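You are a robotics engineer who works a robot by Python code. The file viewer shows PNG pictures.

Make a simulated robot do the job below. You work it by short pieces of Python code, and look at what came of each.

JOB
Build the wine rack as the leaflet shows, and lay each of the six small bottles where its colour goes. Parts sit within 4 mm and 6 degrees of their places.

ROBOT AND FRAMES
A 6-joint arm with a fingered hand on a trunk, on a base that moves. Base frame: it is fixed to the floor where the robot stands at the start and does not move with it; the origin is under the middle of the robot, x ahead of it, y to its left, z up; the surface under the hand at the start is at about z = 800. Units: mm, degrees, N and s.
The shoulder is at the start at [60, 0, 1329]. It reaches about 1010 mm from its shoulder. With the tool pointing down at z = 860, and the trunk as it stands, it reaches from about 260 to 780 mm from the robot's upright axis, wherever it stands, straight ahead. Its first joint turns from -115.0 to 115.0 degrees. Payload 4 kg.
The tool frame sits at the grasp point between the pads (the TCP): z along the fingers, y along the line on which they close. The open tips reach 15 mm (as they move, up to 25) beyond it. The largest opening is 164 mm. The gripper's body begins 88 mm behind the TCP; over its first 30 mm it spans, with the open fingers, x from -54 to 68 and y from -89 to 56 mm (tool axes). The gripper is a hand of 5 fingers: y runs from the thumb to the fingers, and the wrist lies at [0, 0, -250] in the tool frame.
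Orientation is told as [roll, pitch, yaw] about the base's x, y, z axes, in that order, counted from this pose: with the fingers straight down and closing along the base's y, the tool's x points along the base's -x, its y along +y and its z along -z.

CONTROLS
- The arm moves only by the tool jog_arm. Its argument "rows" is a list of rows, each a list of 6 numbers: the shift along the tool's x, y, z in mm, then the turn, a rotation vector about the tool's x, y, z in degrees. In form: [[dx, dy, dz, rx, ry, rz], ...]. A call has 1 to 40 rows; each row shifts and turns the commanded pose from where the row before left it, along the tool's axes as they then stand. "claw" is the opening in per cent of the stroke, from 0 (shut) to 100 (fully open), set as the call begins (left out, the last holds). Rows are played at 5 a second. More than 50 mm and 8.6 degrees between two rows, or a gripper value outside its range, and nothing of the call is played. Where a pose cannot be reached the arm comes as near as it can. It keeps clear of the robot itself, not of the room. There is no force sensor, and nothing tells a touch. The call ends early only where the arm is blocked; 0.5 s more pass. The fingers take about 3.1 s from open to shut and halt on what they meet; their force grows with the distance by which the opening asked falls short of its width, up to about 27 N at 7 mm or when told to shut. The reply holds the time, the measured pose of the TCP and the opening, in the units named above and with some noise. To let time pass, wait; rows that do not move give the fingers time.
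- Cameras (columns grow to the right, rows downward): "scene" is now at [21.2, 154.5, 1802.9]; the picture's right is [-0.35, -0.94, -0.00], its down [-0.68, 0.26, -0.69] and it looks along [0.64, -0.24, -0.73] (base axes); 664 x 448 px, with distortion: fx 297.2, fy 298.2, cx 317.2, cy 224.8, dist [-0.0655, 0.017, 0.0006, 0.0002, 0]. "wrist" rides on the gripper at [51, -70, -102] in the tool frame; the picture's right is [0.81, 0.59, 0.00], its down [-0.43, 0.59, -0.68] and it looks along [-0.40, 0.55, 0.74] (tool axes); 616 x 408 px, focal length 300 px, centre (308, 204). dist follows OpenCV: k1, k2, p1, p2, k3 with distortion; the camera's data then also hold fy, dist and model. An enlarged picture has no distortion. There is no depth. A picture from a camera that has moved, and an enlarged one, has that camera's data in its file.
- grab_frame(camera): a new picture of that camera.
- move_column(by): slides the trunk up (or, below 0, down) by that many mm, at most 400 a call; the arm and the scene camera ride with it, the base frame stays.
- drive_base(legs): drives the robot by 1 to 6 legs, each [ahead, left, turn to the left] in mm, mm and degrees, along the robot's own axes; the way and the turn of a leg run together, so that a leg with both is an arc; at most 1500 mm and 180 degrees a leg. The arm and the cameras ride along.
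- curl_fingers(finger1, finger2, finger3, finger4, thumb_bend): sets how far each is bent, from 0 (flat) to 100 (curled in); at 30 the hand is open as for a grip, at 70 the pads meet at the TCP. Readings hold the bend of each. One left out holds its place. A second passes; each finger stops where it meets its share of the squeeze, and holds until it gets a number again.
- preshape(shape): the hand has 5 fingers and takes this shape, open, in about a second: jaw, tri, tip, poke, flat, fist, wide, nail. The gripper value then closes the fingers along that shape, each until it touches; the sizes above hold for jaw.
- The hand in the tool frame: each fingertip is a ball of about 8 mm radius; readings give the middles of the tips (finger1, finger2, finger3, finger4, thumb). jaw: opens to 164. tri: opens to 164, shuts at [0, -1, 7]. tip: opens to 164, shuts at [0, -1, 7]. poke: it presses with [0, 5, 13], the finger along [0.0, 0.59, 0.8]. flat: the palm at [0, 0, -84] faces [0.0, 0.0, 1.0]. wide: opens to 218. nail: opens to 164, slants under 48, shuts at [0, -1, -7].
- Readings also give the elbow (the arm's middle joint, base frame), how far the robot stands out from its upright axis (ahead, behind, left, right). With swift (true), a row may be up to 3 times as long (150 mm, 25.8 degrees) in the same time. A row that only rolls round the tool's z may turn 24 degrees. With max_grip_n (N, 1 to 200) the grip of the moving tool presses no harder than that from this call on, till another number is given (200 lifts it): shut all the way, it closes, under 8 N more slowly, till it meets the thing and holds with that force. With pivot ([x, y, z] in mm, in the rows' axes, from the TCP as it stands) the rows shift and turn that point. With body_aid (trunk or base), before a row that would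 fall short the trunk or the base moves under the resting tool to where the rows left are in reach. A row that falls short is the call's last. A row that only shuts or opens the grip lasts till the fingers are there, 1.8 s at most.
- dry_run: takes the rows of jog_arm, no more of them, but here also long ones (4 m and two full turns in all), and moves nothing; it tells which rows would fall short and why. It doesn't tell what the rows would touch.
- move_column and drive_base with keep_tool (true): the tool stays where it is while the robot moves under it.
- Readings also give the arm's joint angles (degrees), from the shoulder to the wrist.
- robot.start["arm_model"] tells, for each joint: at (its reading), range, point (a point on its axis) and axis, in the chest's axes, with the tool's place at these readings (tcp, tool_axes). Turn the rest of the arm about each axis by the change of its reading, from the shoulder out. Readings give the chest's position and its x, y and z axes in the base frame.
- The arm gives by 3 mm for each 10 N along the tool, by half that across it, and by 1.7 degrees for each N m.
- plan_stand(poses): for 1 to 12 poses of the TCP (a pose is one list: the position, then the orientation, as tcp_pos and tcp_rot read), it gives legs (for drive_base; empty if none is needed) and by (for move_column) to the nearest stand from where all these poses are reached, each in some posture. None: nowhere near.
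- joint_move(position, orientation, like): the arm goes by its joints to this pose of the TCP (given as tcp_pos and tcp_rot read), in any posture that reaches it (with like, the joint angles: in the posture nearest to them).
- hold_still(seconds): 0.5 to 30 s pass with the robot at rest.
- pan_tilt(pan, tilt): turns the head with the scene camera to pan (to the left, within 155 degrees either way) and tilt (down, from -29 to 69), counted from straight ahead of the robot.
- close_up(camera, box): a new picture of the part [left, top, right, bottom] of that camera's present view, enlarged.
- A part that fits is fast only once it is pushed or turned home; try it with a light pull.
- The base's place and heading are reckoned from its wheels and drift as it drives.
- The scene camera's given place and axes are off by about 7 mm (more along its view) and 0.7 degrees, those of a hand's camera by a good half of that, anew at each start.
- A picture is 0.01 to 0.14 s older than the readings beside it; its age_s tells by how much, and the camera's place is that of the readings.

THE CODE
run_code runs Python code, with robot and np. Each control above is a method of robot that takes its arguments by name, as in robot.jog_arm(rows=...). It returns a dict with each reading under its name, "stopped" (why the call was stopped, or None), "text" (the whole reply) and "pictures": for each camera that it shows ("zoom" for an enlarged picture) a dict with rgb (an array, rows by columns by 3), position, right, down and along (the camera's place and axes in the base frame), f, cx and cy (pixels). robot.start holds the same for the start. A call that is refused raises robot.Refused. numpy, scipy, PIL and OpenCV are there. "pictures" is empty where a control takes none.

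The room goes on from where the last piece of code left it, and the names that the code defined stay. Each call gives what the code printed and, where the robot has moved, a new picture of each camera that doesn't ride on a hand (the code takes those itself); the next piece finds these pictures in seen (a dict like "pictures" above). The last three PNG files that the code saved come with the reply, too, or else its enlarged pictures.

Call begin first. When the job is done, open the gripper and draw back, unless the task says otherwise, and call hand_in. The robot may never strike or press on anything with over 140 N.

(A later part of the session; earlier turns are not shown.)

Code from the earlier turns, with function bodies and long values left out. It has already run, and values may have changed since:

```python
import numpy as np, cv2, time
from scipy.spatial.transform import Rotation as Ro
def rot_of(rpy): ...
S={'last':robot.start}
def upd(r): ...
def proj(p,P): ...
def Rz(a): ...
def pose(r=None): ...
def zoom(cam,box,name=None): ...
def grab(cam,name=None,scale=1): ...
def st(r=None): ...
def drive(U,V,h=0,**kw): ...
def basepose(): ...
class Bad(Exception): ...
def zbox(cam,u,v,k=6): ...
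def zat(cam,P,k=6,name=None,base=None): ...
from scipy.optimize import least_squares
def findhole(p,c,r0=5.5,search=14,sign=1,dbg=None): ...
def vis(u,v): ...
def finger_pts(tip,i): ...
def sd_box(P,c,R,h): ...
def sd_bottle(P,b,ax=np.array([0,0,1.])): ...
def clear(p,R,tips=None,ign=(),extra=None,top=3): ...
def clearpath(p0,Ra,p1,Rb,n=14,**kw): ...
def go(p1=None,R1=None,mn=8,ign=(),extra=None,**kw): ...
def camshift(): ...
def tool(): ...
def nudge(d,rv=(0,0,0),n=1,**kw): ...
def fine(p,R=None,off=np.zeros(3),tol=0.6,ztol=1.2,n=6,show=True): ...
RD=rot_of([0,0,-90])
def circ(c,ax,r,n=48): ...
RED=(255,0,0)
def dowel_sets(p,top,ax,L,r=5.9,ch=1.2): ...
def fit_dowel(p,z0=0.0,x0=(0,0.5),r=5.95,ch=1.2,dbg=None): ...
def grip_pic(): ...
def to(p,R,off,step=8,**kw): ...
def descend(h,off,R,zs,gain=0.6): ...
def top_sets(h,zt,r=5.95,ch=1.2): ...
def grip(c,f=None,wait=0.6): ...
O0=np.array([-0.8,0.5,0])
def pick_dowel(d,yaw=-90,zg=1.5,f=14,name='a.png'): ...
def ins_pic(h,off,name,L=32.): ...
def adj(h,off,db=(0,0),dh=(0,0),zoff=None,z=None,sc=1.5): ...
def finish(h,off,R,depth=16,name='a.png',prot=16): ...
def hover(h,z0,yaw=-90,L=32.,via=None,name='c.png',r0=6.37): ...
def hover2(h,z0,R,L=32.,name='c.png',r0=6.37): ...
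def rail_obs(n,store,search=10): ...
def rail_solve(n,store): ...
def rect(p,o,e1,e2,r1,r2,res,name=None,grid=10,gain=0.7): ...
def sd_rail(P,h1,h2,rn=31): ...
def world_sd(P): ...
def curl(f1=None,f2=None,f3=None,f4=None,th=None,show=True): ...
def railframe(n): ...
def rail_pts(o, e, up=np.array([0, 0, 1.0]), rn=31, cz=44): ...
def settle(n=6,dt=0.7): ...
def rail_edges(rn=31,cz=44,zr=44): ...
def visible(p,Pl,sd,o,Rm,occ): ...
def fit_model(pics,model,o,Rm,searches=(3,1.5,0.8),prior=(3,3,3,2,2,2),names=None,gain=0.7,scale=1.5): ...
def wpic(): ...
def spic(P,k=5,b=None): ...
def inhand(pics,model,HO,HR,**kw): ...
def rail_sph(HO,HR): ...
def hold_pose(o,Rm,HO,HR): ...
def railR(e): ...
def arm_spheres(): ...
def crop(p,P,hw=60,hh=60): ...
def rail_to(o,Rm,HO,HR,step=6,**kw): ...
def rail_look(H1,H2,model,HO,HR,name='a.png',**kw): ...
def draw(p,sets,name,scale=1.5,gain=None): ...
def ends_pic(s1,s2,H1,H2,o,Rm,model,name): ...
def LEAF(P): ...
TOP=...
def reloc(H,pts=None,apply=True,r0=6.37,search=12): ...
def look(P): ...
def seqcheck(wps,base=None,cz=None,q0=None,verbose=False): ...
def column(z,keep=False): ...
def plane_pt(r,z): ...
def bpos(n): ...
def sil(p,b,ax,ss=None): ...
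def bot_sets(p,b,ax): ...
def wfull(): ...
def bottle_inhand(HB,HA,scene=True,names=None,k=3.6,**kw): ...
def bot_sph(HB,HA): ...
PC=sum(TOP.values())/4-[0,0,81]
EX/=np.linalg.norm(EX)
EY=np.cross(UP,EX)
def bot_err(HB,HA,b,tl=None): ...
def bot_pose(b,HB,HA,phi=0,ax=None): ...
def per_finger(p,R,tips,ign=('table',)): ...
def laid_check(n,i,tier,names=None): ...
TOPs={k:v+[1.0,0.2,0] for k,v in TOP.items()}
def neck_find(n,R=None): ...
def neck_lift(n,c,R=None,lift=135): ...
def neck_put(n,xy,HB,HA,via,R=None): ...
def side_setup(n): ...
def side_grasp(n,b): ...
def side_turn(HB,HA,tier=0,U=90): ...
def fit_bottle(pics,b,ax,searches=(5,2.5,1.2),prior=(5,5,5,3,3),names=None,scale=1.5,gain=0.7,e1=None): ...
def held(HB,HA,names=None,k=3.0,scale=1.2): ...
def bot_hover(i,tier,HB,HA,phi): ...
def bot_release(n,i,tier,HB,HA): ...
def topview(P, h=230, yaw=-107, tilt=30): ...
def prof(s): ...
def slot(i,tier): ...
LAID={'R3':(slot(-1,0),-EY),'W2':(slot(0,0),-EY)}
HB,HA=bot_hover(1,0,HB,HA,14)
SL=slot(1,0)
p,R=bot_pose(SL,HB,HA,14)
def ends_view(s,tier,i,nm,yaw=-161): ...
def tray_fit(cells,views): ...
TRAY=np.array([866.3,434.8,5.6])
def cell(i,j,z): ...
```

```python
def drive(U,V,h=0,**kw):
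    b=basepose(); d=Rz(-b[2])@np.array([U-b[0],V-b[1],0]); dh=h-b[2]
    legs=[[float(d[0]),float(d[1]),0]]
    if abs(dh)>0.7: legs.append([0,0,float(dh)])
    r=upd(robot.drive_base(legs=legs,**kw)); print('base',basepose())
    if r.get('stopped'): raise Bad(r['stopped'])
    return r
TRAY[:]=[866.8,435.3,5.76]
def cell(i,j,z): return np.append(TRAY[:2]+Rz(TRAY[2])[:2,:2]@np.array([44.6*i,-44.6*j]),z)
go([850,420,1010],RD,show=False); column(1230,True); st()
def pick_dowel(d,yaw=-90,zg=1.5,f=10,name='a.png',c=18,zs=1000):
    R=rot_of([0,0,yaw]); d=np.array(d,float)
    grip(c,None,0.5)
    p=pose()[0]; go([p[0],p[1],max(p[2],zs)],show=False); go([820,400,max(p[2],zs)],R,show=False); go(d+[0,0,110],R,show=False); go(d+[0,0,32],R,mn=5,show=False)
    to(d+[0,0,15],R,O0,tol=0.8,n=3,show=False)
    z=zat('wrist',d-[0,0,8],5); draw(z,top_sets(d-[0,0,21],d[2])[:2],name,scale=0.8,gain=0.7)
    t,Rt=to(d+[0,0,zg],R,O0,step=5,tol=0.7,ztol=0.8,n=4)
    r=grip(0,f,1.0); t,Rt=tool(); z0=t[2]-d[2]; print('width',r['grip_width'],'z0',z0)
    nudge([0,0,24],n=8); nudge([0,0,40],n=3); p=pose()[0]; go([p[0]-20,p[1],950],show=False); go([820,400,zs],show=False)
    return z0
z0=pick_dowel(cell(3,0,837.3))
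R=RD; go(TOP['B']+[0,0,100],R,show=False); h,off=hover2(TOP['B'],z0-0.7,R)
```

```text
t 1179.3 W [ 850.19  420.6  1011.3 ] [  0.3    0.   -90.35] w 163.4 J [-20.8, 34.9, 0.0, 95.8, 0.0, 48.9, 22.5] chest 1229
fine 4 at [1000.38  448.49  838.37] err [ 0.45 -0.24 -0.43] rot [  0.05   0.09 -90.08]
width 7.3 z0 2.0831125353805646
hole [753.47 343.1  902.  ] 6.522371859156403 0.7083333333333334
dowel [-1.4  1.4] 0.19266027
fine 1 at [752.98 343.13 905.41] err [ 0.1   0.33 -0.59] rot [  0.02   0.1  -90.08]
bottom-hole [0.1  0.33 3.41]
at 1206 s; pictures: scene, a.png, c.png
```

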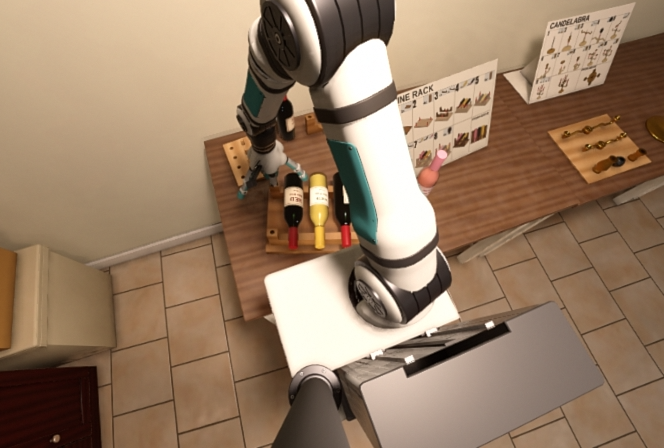

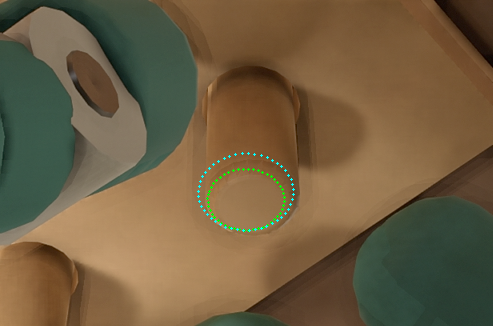

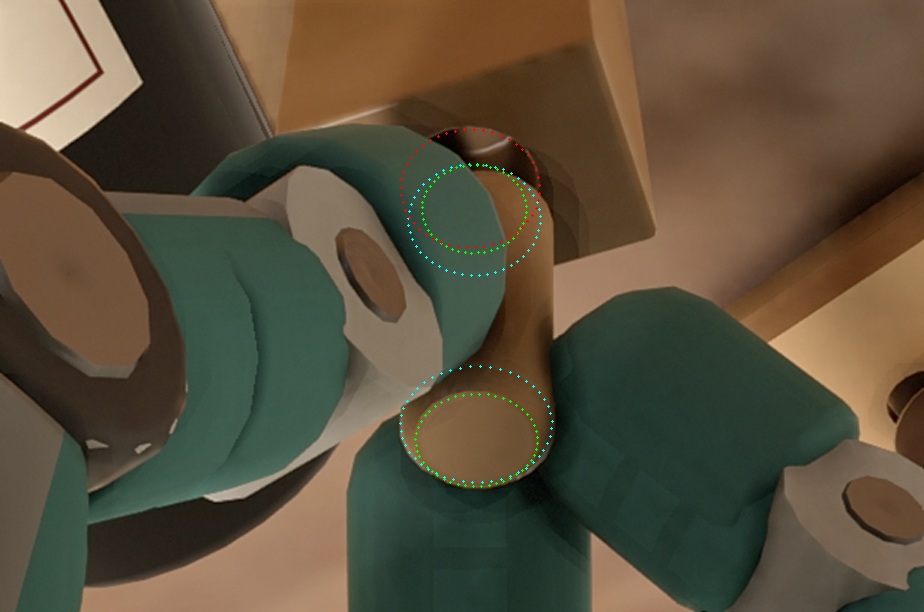

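```python
def insert(h,off,R,db,dh,L=32.,name='a.png',fit=None):
    h2,off=adj(h,off,db,dh); h=(h+h2)/2; fit=fit or fit_dowel
    fine(h+[0,0,2.5],R,off,n=4,tol=0.6); x0,_=fit(grip_pic(),off[2]-L)
    descend(h,off,R,[0.3],0.7); descend(h,off,R,[-2.5,-5.5],0.5); z=ins_pic(h,off,name,L); x1,_=fit(z,off[2]-L); t,Rt=z['tool']; dz=(t+Rt@off-h)[2]
    slip=(x1-x0)@np.array([-0.59,0.81]); print('slip',round(slip,2),'depth',round(dz,2)); return h,off,(slip<0.9 and dz<-4.2)
h,off,ok=insert(h,off,R,(11,5),(-1,-2))
if ok: finish(h,off,R,name='b.png')
```

```text
off [-0.61  2.02 33.38] h [752.65 342.85 902.  ]
fine 4 at [751.88 342.73 903.83] err [-0.88 -0.1  -0.67] rot [  0.09   0.05 -90.17]
  dz 0.3 bottom-hole [-0.24 -0.06  1.47] w 7.2
  dz -2.5 bottom-hole [ 0.33  0.81 -1.9 ] w 7.3
  dz -5.5 bottom-hole [-0.91 -0.7  -4.62] w 7.7
bottom-hole [-0.91 -0.7  -4.62]
slip 3.4 depth -4.62
at 1210 s; pictures: scene, a.png
```

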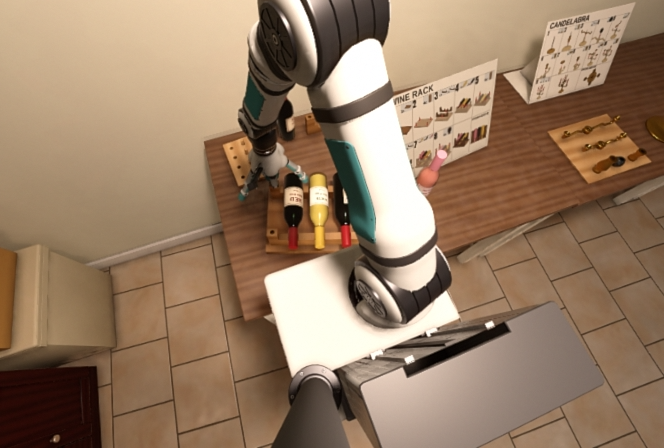

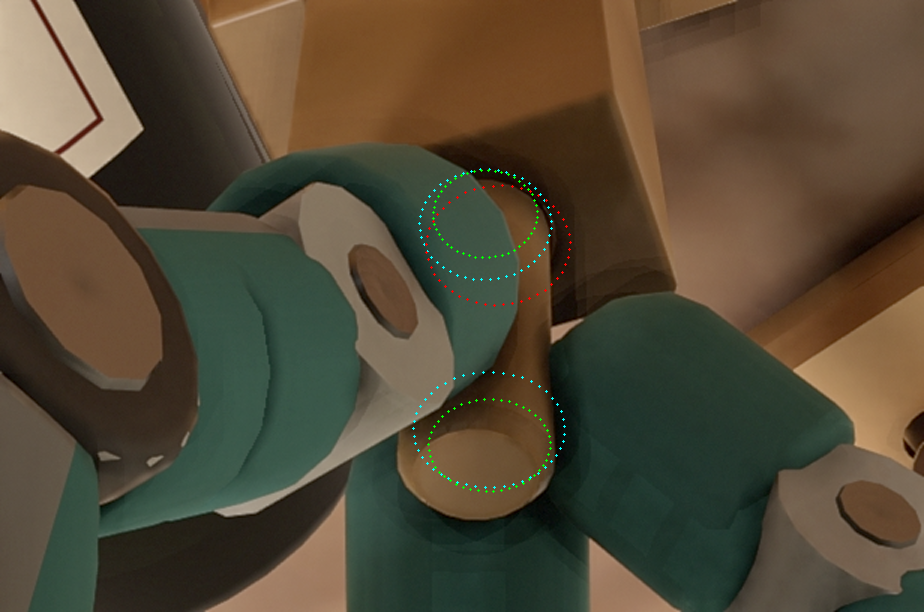

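```python
nudge([0,0,3],n=2); upd(robot.hold_still(seconds=0.7))
z=grip_pic(); x,s=fit_dowel(z,-1.5); print(x); off=np.array([x[0],x[1],30.5]); ins_pic(h,off,'a.png')
```

```text
[-0.5 -0.6]
bottom-hole [-1.74 -1.39  0.41]
at 1212 s; pictures: scene, a.png
```

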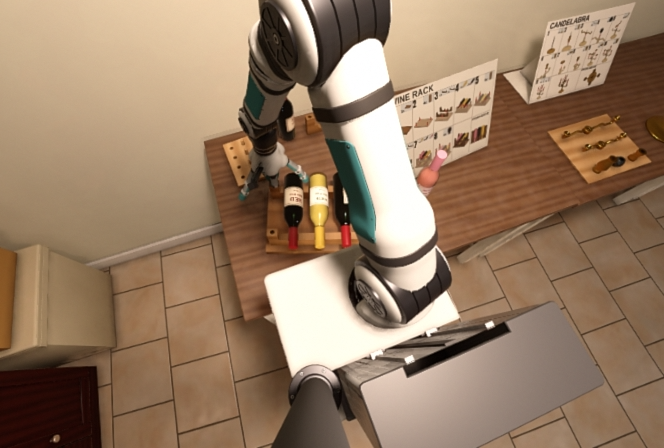

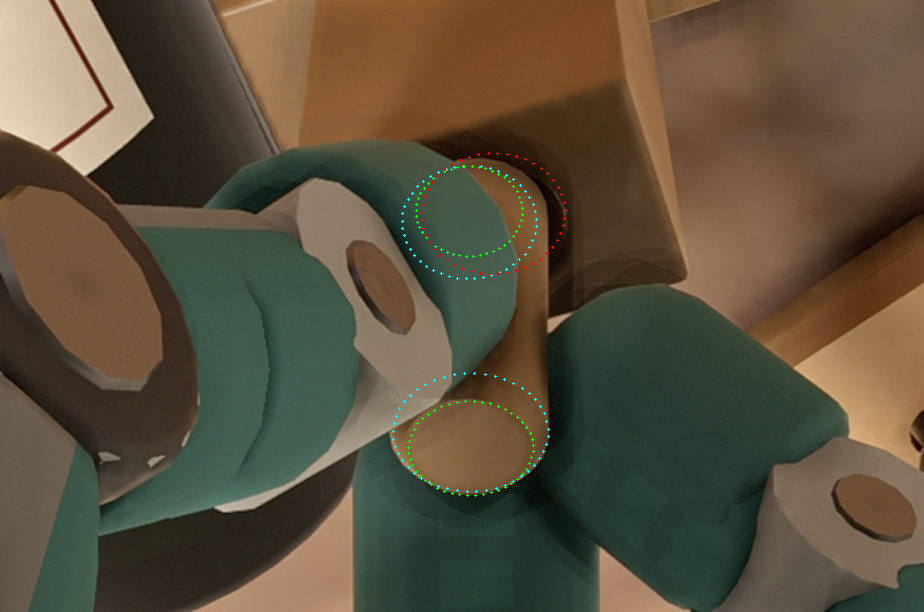

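```python
nudge([0,0,5],n=2); upd(robot.hold_still(seconds=0.7))
z=grip_pic(); x,s=fit_dowel(z,0.8); print(x); off=np.array([x[0]+0.6,x[1]+0.2,32.8]); fine(h+[0,0,3],R,off,n=3,tol=0.7); ins_pic(h,off,'a.png')
```

```text
[-1.9  1. ]
fine 3 at [753.37 342.31 905.44] err [ 0.61 -0.51  0.44] rot [  0.09   0.11 -90.17]
bottom-hole [ 0.61 -0.51  3.44]
at 1215 s; pictures: scene, a.png
```

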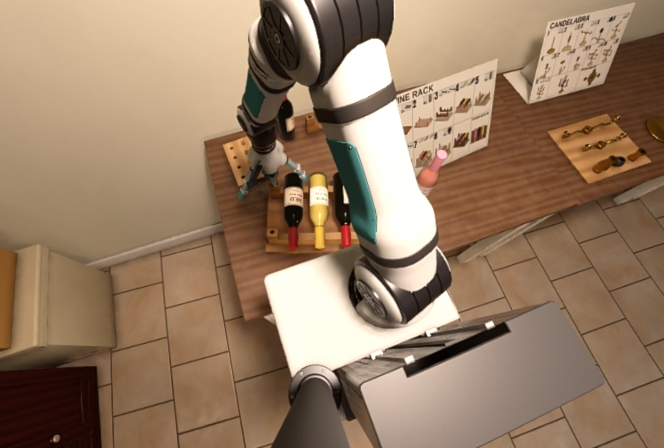

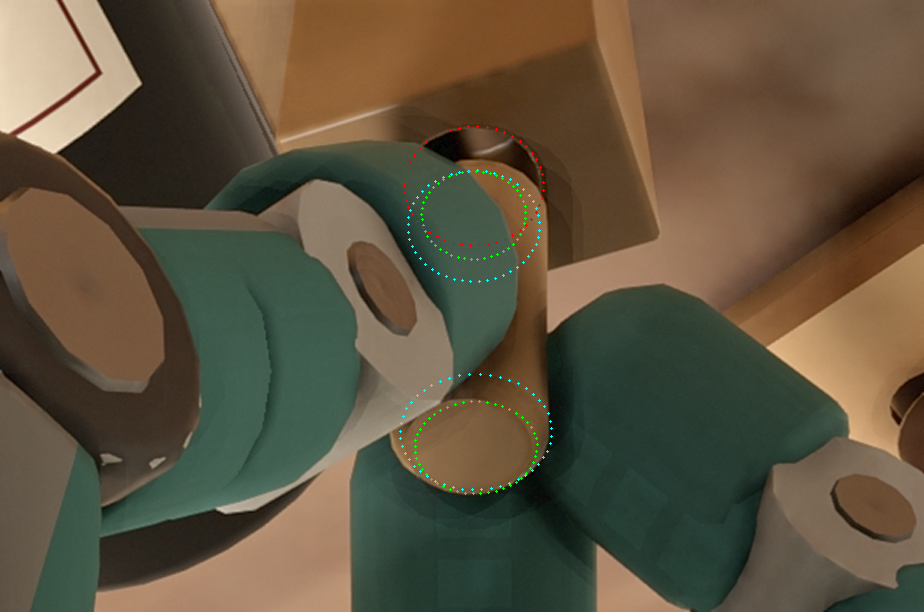

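```python
h2,off=adj(h,off,(6,-10),(0,0))
fine(h+[0,0,1.0],R,off,n=5,tol=0.5,ztol=0.8); ins_pic(h,off,'a.png')
```

```text
off [-0.24  0.66 32.8 ] h [752.76 342.83 902.  ]
fine 5 at [752.51 341.92 902.98] err [-0.25 -0.91 -0.02] rot [  0.08   0.07 -90.12]
bottom-hole [-0.25 -0.91  0.98]
at 1217 s; pictures: scene, a.png
```

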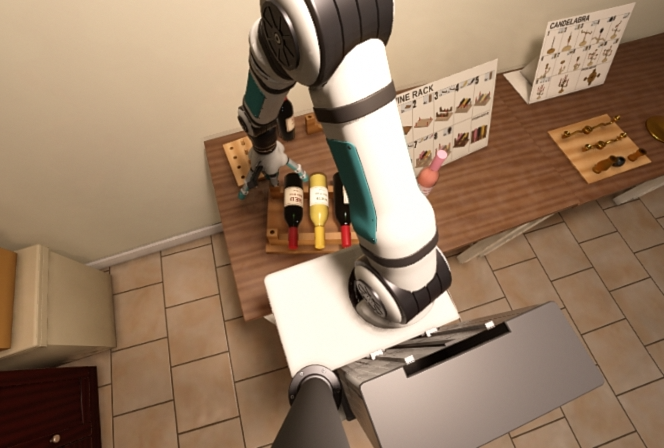

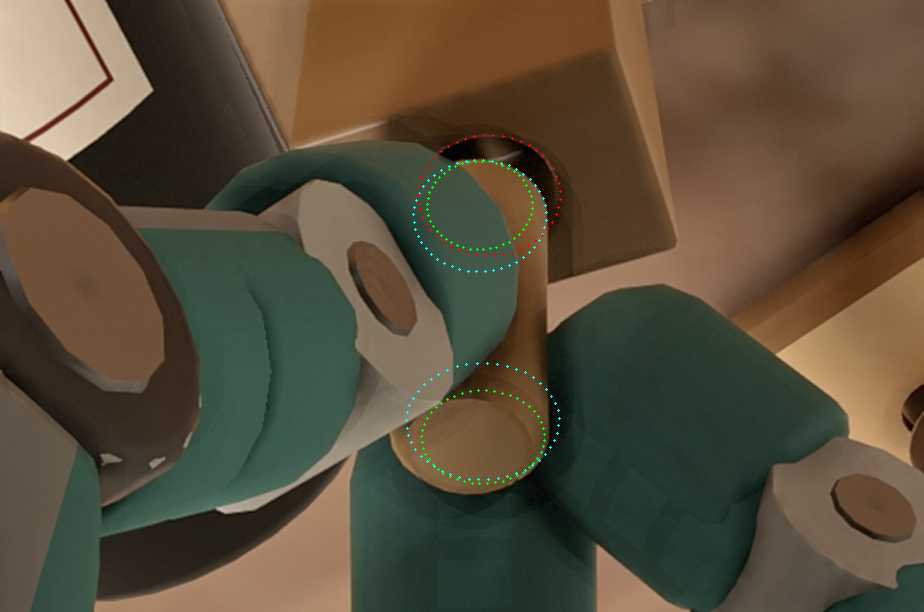

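```python
descend(h,off,R,[0.0],1.0); ins_pic(h,off,'a.png'); descend(h,off,R,[-2.5,-5.5],0.5); z=ins_pic(h,off,'b.png'); print(fit_dowel(z,0.8))
```

```text
dz 0.0 bottom-hole [-0.    1.22 -0.44] w 8.2
bottom-hole [-0.    1.22 -0.44]
  dz -2.5 bottom-hole [ 0.44  0.64 -2.29] w 8.3
  dz -5.5 bottom-hole [ 1.36  0.78 -4.47] w 8.2
bottom-hole [ 1.36  0.78 -4.47]
(array([-2.6,  2.7]), np.float32(0.19181317))
at 1219 s; pictures: scene, a.png, b.png
```

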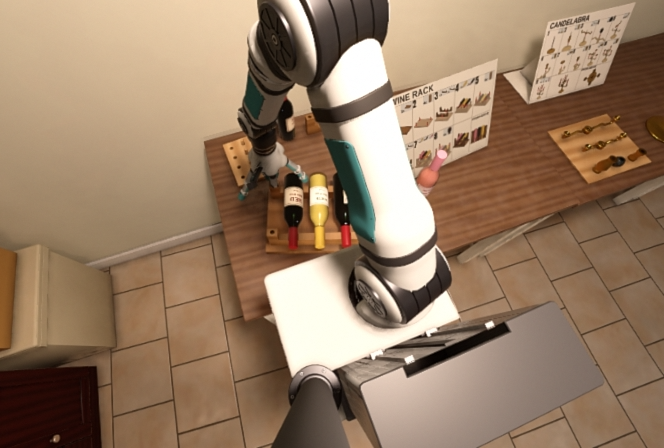

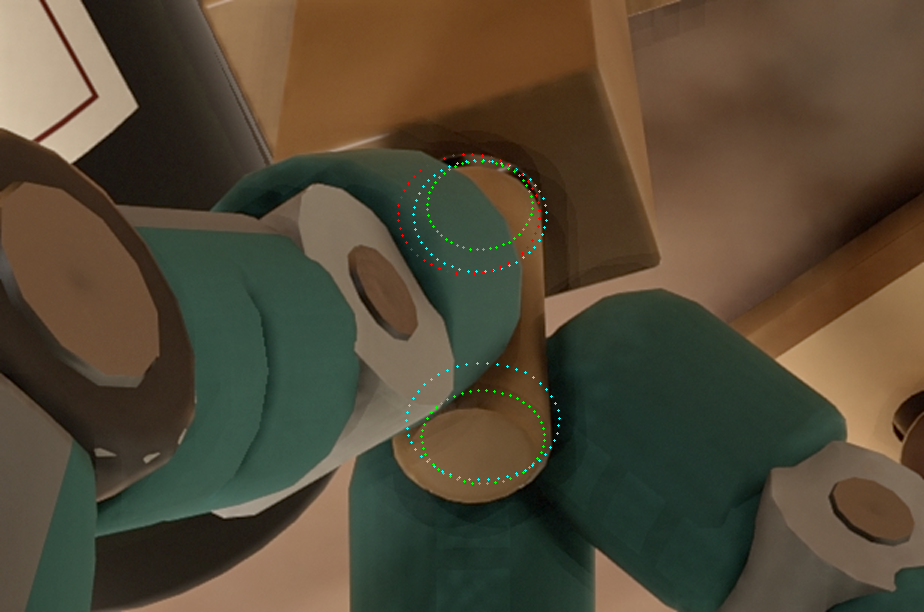

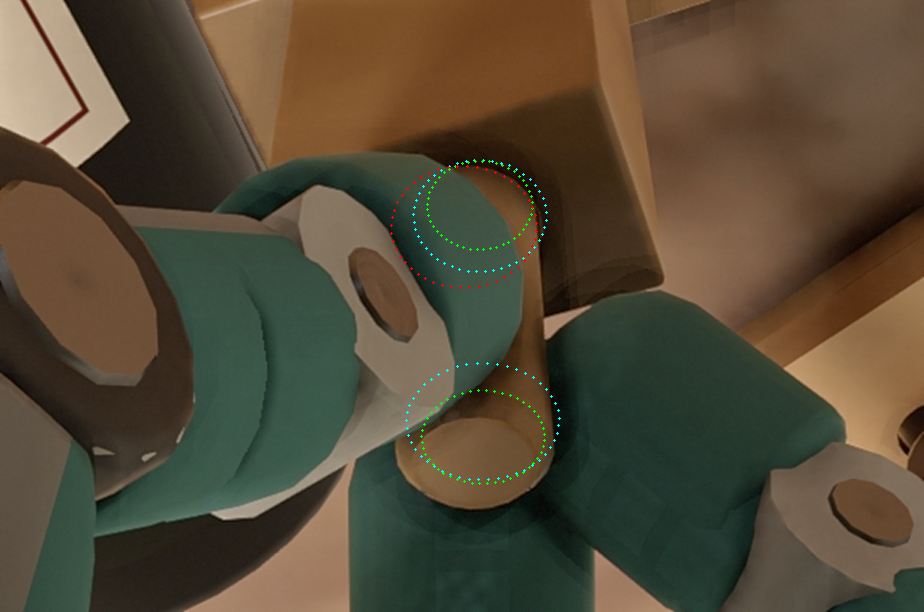

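```python
nudge([-2.2,0.6,0.5]); z=ins_pic(h,off,'a.png'); print(fit_dowel(z,0.8))
off=np.array([-1.2,1.8,32.3]); descend(h,off,R,[-6,-8.5],0.5); z=ins_pic(h,off,'b.png'); print(fit_dowel(z,0.8))
```

```text
bottom-hole [-0.45  1.69 -4.04]
(array([-2.6,  2.4]), np.float32(0.19172192))
  dz -6 bottom-hole [ 0.51 -0.3  -4.89] w 8.3
  dz -8.5 bottom-hole [-1.11  0.09 -9.54] w 8.3
bottom-hole [-1.11  0.09 -9.54]
(array([3.6, 1.1]), np.float32(0.026223103))
at 1221 s; pictures: scene, a.png, b.png
```

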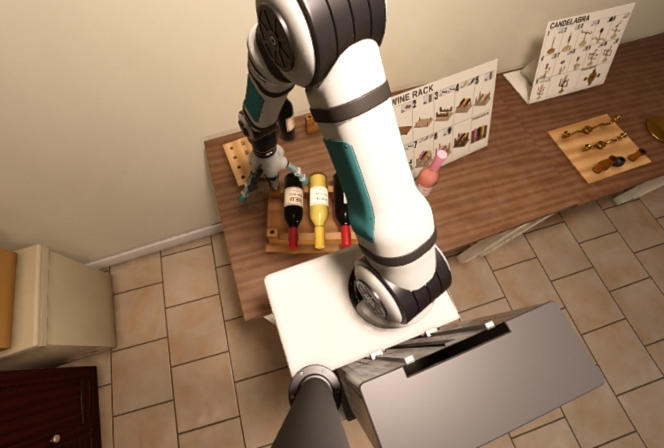

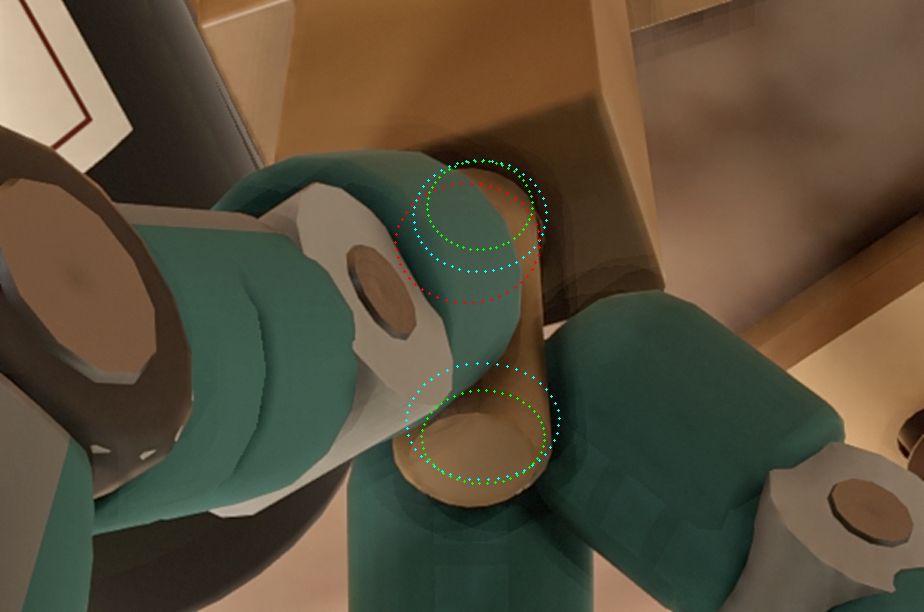

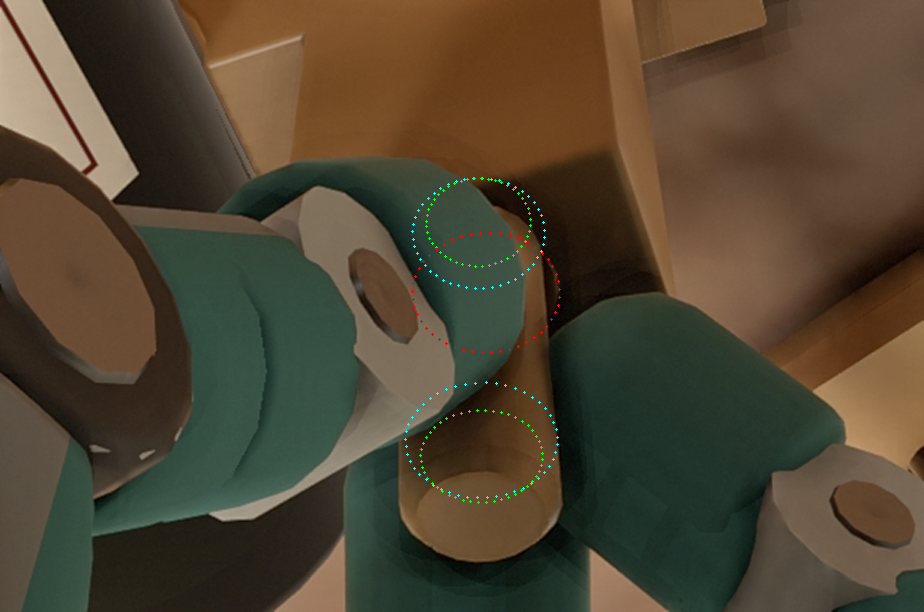

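```python
t,Rt=tool(); print(t, h)
e=h-(t+Rt@np.array([-1.0,0.8,0])); nudge([e[0],e[1],1.5]); z=ins_pic(h,off,'a.png'); print(z['tool'][0])
grip(8.3,None,1.0); print(S['last']['grip_width'],S['last']['fingertips']); z=ins_pic(h,off,'b.png')
```

```text
[749.85 344.07 924.76] [752.76 342.83 902.  ]
bottom-hole [ 1.94 -0.51 -9.29]
[752.88 343.51 925.01]
14.5 [[111.0, -36.3, -9.4], [8.7, 12.1, 5.7], [-8.7, 11.7, 6.2], [-106.8, -33.7, -5.0], [-0.1, -14.5, 6.4]]
bottom-hole [ 1.93 -0.49 -9.38]
at 1224 s; pictures: scene, a.png, b.png
```

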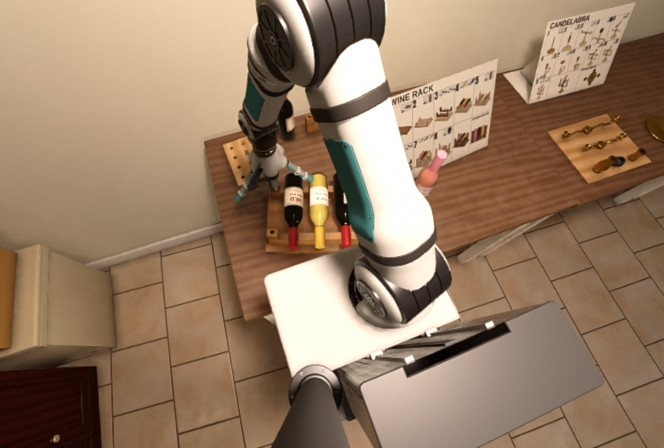

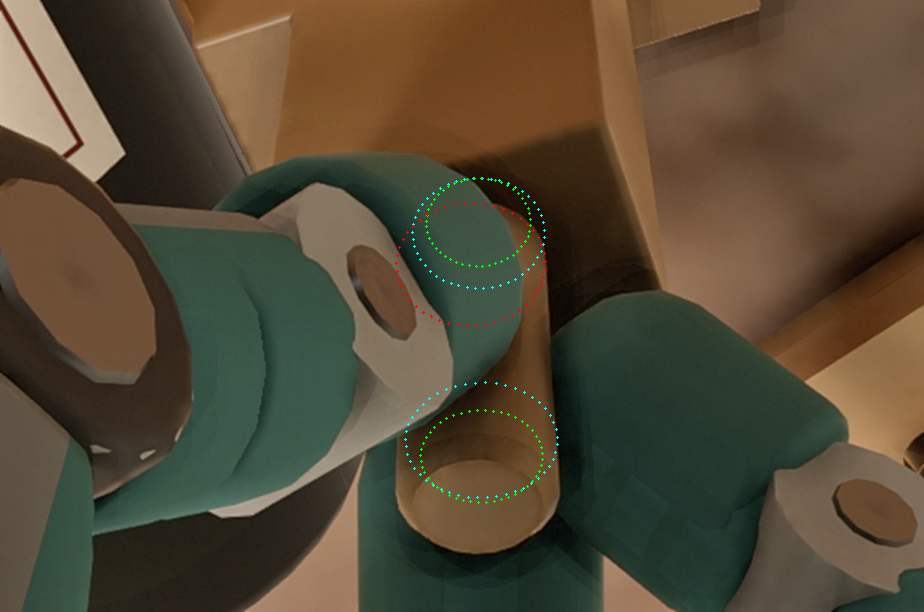

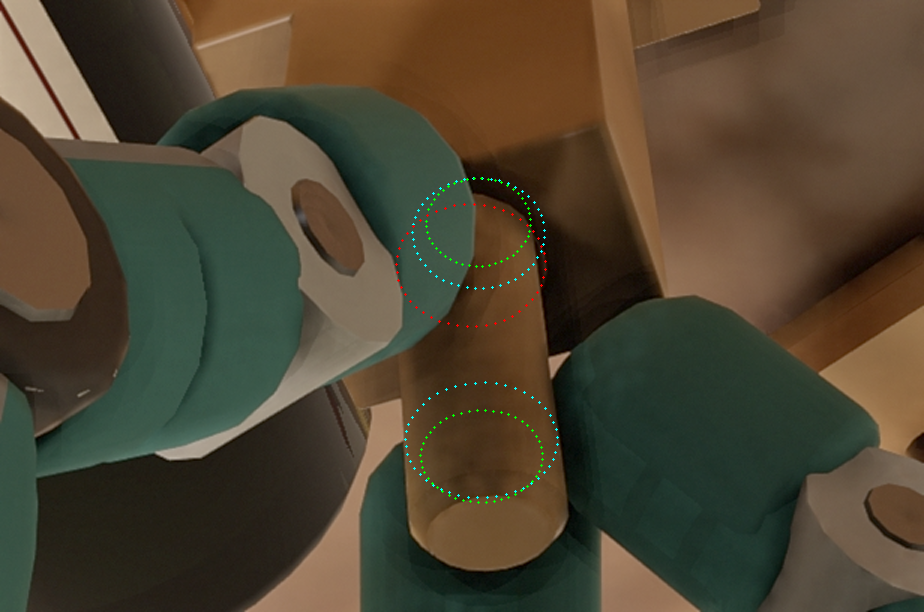

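```python
grip(0,10,1.0); nudge([0,0,7],n=3); upd(robot.hold_still(seconds=0.7))
z=grip_pic(); x,s=fit_dowel(z,-9); print(x,s); off=np.array([x[0],x[1],23.]); fine(h+[0,0,8],R,off,n=2,tol=0.8); ins_pic(h,off,'a.png')
```

```text
[-0.6  1.2] 0.19202971
fine 0 at [752.57 343.16 909.38] err [-0.2   0.33 -0.62] rot [  0.13   0.03 -90.05]
bottom-hole [-0.2   0.33  7.38]
at 1230 s; pictures: scene, a.png
```

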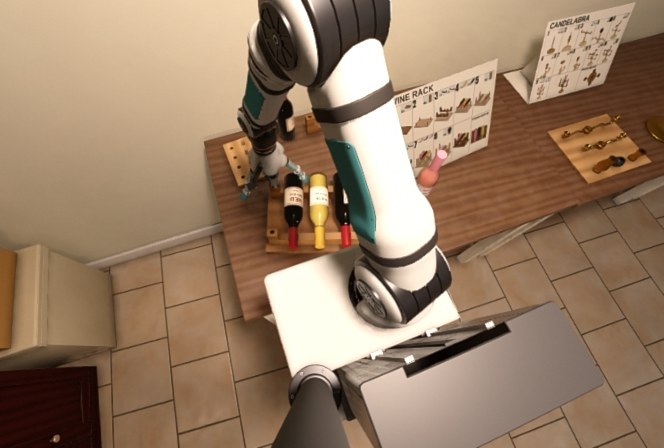

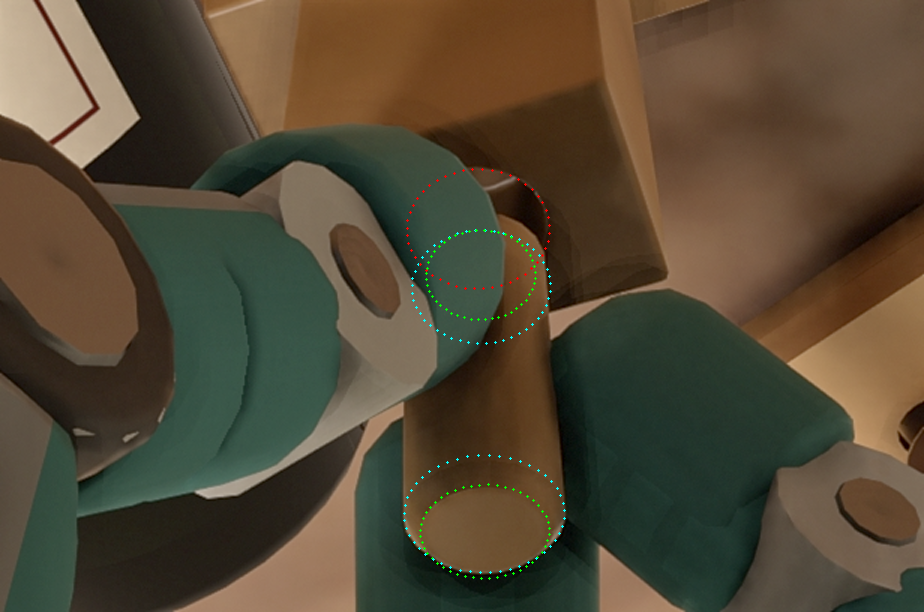

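```python
def upright(R,top,bot,g=0.9):
    a=R@(bot-top); a/=np.linalg.norm(a); v=np.cross(a,[0,0,-1.]); print('tilt',np.degrees(np.linalg.norm(v))); return Ro.from_rotvec(v*g).as_matrix()@R
def wiggle(dz,amp=1.2,n=12,turns=2):
    p,Rr=pose(); th=np.linspace(0,2*np.pi*turns,n+1); A=np.full(n+1,amp); A[0]=0;A[-1]=0
    P=np.stack([A*np.cos(th),A*np.sin(th),np.linspace(0,dz,n+1)],1); rows=[[float(x) for x in Rr.T@d]+[0,0,0] for d in np.diff(P,axis=0)]
    upd(robot.jog_arm(rows=rows))
def ins_pic2(h,top,off,name):
    z=grip_pic(); t,Rt=z['tool']; S['ip']=z; L=np.linalg.norm(off-top)
    draw(z,dowel_sets(z,top,off-top,L)+[(circ(h,[0,0,1],6.37),RED)],name,gain=0.7); print('bottom-hole',t+Rt@off-h); return z
h2,off=adj(h,off,(-5,-18),(0,0)); top=np.array([-0.45,0.95,-9]); R2=upright(R,top,off)
fine(h+[0,0,4],R2,off,n=3,tol=0.7); fine(h+[0,0,0.8],R2,off,n=4,tol=0.5,ztol=0.8); ins_pic2(h,top,off,'a.png')
wiggle(-3.5); z=ins_pic2(h,top,off,'b.png')
```

```text
off [ 0.16 -0.57 23.  ] h [752.76 342.83 902.  ]
tilt 2.9239901420866015
fine 2 at [752.79 342.92 906.56] err [0.03 0.09 0.56] rot [  2.41  -0.96 -90.18]
fine 4 at [752.64 343.03 902.64] err [-0.12  0.2  -0.16] rot [  2.37  -1.   -90.18]
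bottom-hole [-0.12  0.2   0.64]
bottom-hole [-1.04  0.64 -2.37]
at 1235 s; pictures: scene, a.png, b.png
```

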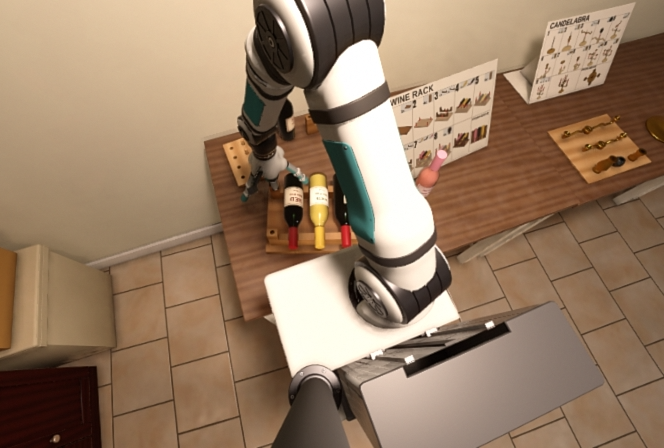

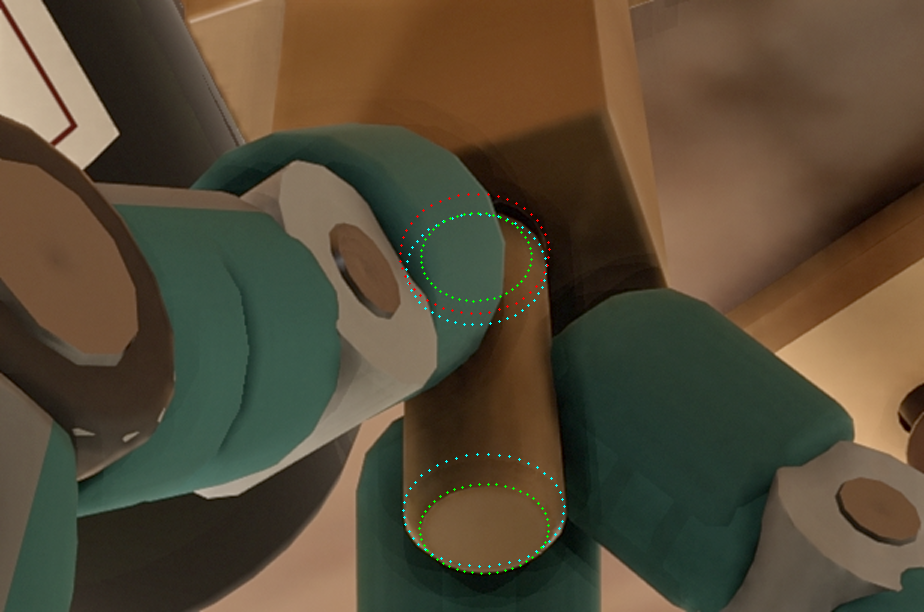

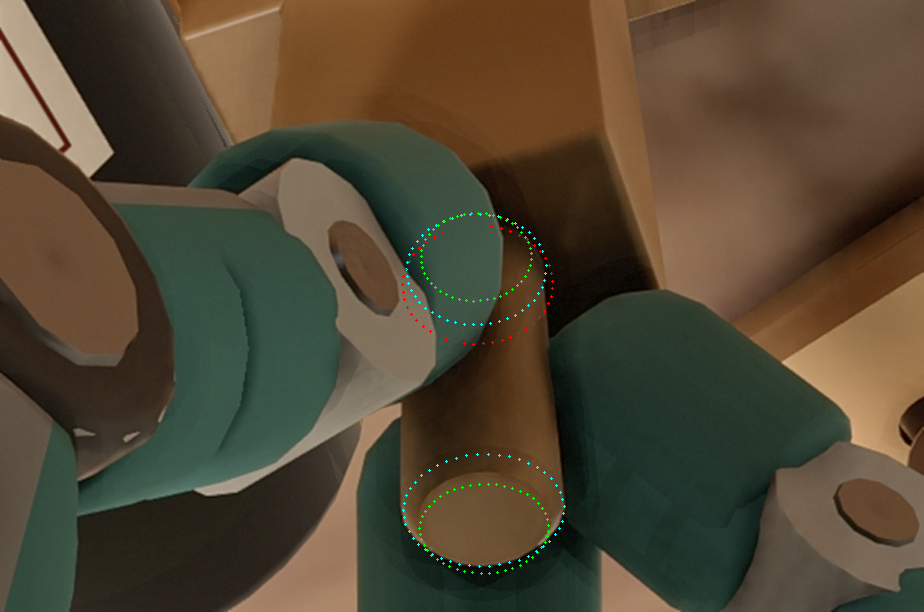

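```python
descend(h,off,R2,[-4.5,-6.5],0.5); z=ins_pic2(h,top,off,'a.png')
grip(9,None,1.0); grip(17); nudge([0,0,30],n=4); z=zat('wrist',h+[0,0,8],6); draw(z,top_sets(h,h[2]+16),'b.png',scale=1,gain=0.7)
```

```text
dz -4.5 bottom-hole [ 0.14  0.47 -4.46] w 8.9
  dz -6.5 bottom-hole [ 0.65  0.21 -4.96] w 8.9
bottom-hole [ 0.65  0.21 -4.96]
at 1241 s; pictures: scene, a.png, b.png
```

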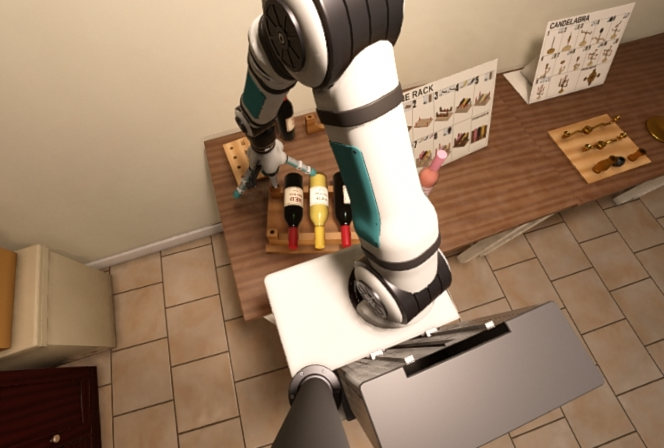

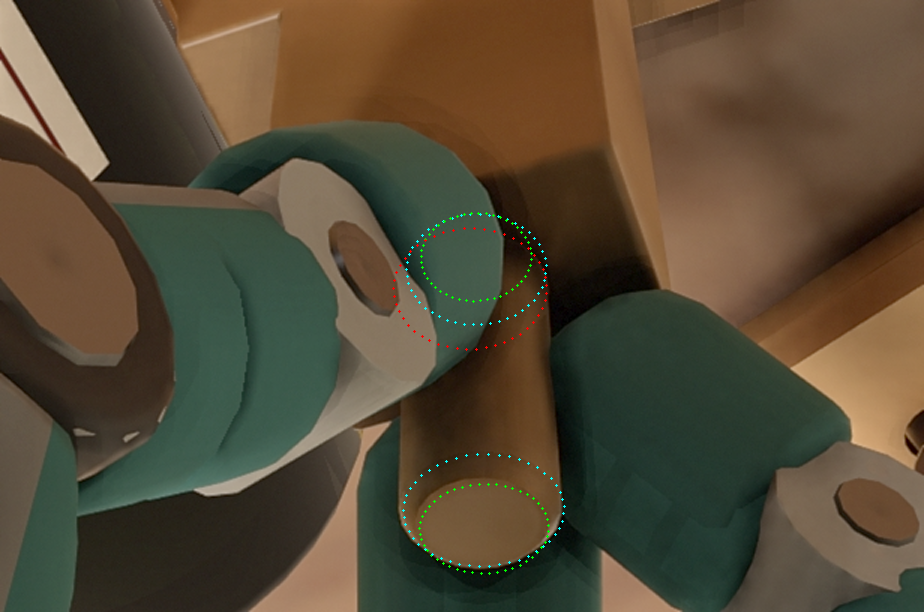

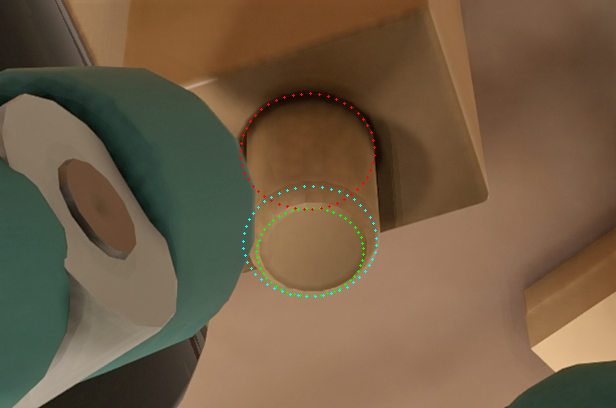

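```python
z0=pick_dowel(cell(3,1,837.3))
R=RD; go([720,200,1000],R,show=False); go(TOP['C']+[0,0,98],R,show=False); h,off=hover2(TOP['C']+[0.8,0.5,0],z0-0.7,R)
```

```text
fine 0 at [1004.02  404.88  838.34] err [-0.38  0.53 -0.46] rot [ -0.07   0.1  -90.02]
width 8.0 z0 1.012886922539792
hole [673.34  84.12 902.  ] 6.48381960365763 0.6583333333333333
dowel [-3.4  0.7] 0.18074438
fine 3 at [673.41  83.95 905.8 ] err [ 0.21 -0.35 -0.2 ] rot [  0.08   0.07 -90.05]
bottom-hole [ 0.21 -0.35  3.8 ]
at 1268 s; pictures: scene, a.png, c.png
```

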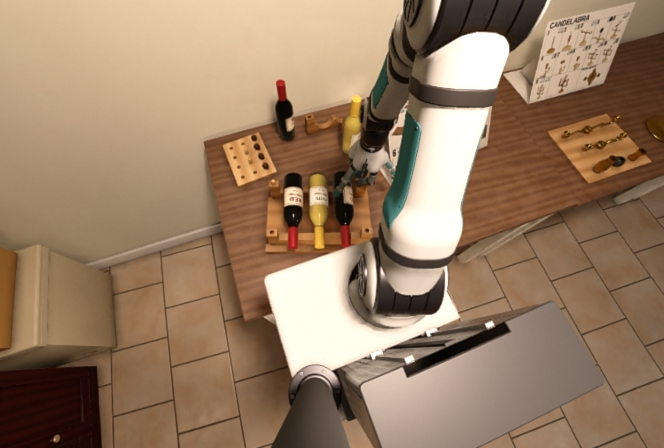

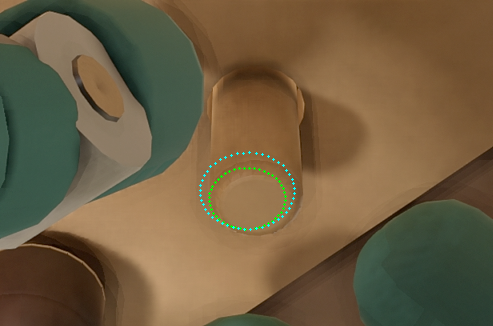

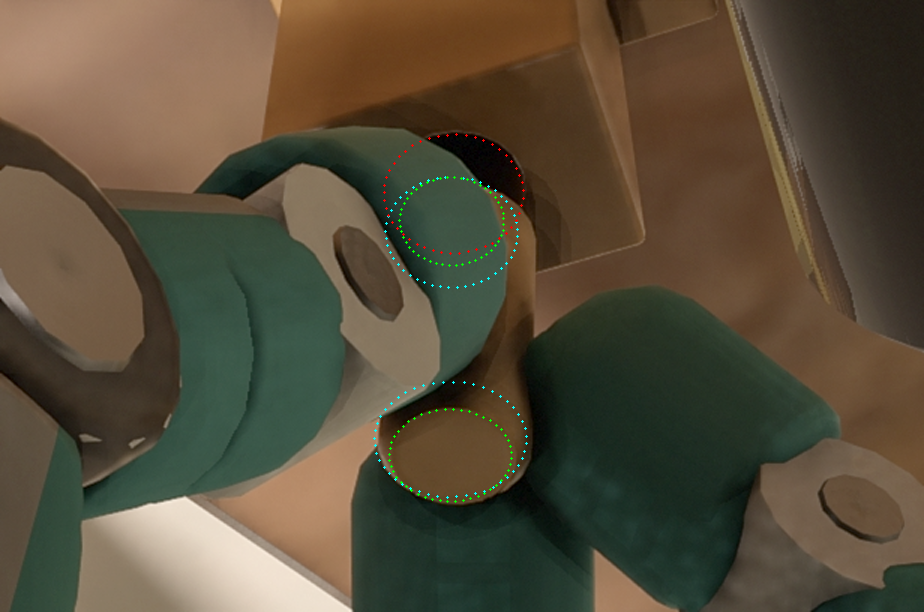

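```python
def insert2(h,off,R,db,dh,dt=(0,0),L=32.):
    top=off-[0,0,L]; _,top=adj(h,top,dt,(0,0)); h2,off=adj(h,off,db,dh); h=(h+h2)/2; R2=upright(R,top,off,0.8)
    fine(h+[0,0,4],R2,off,n=2,tol=0.7,show=False); fine(h+[0,0,0.8],R2,off,n=5,tol=0.5,ztol=0.8); z=grip_pic(); x0,_=fit_dowel(z,top[2],top[:2])
    wiggle(-3.5); x1,_=fit_dowel(grip_pic(),top[2],top[:2]); sl=lambda x:(x-x0)@np.array([-0.59,0.81])
    if sl(x1)<0.8: descend(h,off,R2,[-5.5],0.4); x1,_=fit_dowel(grip_pic(),top[2],top[:2])
    z=ins_pic2(h,top,off,'a.png'); t,Rt=z['tool']; dz=(t+Rt@off-h)[2]; print('slip',round(sl(x1),2),'depth',round(dz,2))
    return h,off,top,R2,(sl(x1)<0.8 and dz<-4.3)
h,off,top,R2,ok=insert2(h,off,R,(17,10),(0,-3),(2,4))
if ok: finish(h,off,R2,depth=14,name='b.png')
```

```text
off [-3.22  0.72  0.31] h [673.2  84.3 902. ]
off [-2.5   2.08 32.31] h [672.94  84.49 902.  ]
tilt 2.7450980309928505
fine 1 at [672.96  84.71 902.09] err [-0.11  0.31 -0.71] rot [ -1.76  -1.21 -90.05]
  dz -5.5 bottom-hole [ 0.54  0.48 -6.67] w 9.6
bottom-hole [ 0.54  0.48 -6.67]
slip 0.26 depth -6.67
  dz -10 bottom-hole [  0.63  -0.82 -10.09] w 9.6
  dz -13 bottom-hole [ -0.07  -0.47 -12.25] w 9.3
  dz -15.5 bottom-hole [ -0.34   0.31 -15.16] w 9.7
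at 1280 s; pictures: scene, a.png, b.png
```

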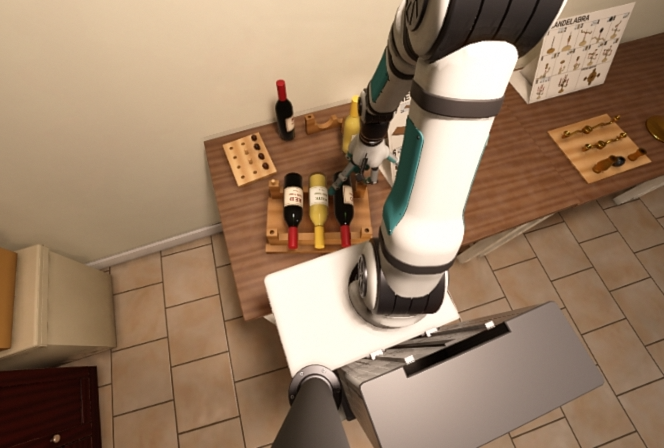

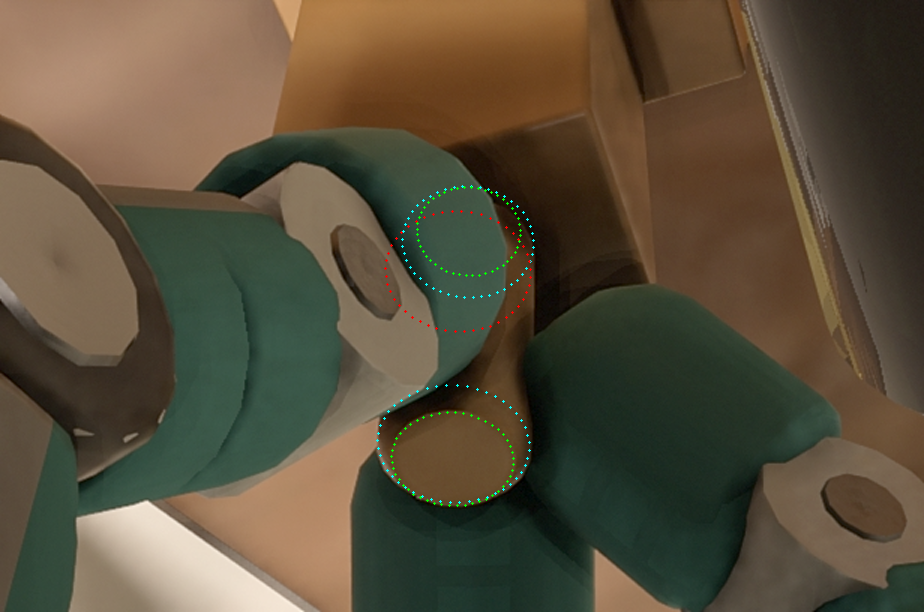

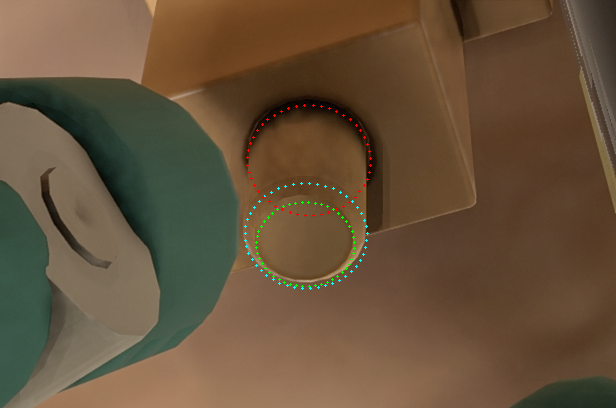

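```python
go([690,130,1000],RD,show=False)
z0=pick_dowel(cell(2,1,837.3)+[0.4,0.6,0])
R=RD; go(TOP['A']+[0,0,98],R,show=False); h,off=hover2(TOP['A']+[0.6,0.5,0],z0-0.7,R); st()
```

```text
fine 4 at [959.37 399.45 839.03] err [-1.05 -1.02  0.23] rot [  0.11  -0.08 -90.12]
width 9.4 z0 1.6889725479239814
hole [600.25 388.55 902.  ] 6.410393807457778 0.8583333333333333
dowel [ 1.2 -0.7] 0.18437007
fine 1 at [600.4  388.95 906.58] err [ 0.67 -0.05  0.58] rot [ -0.02   0.15 -89.86]
bottom-hole [ 0.67 -0.05  4.58]
t 1308.0 W [601.61 386.94 939.7 ] [  0.     0.2  -89.85] w 9.0 J [-31.6, 18.3, 0.0, 140.4, 0.7, 21.2, 32.3] chest 1229
at 1308 s; pictures: scene, a.png, c.png
```

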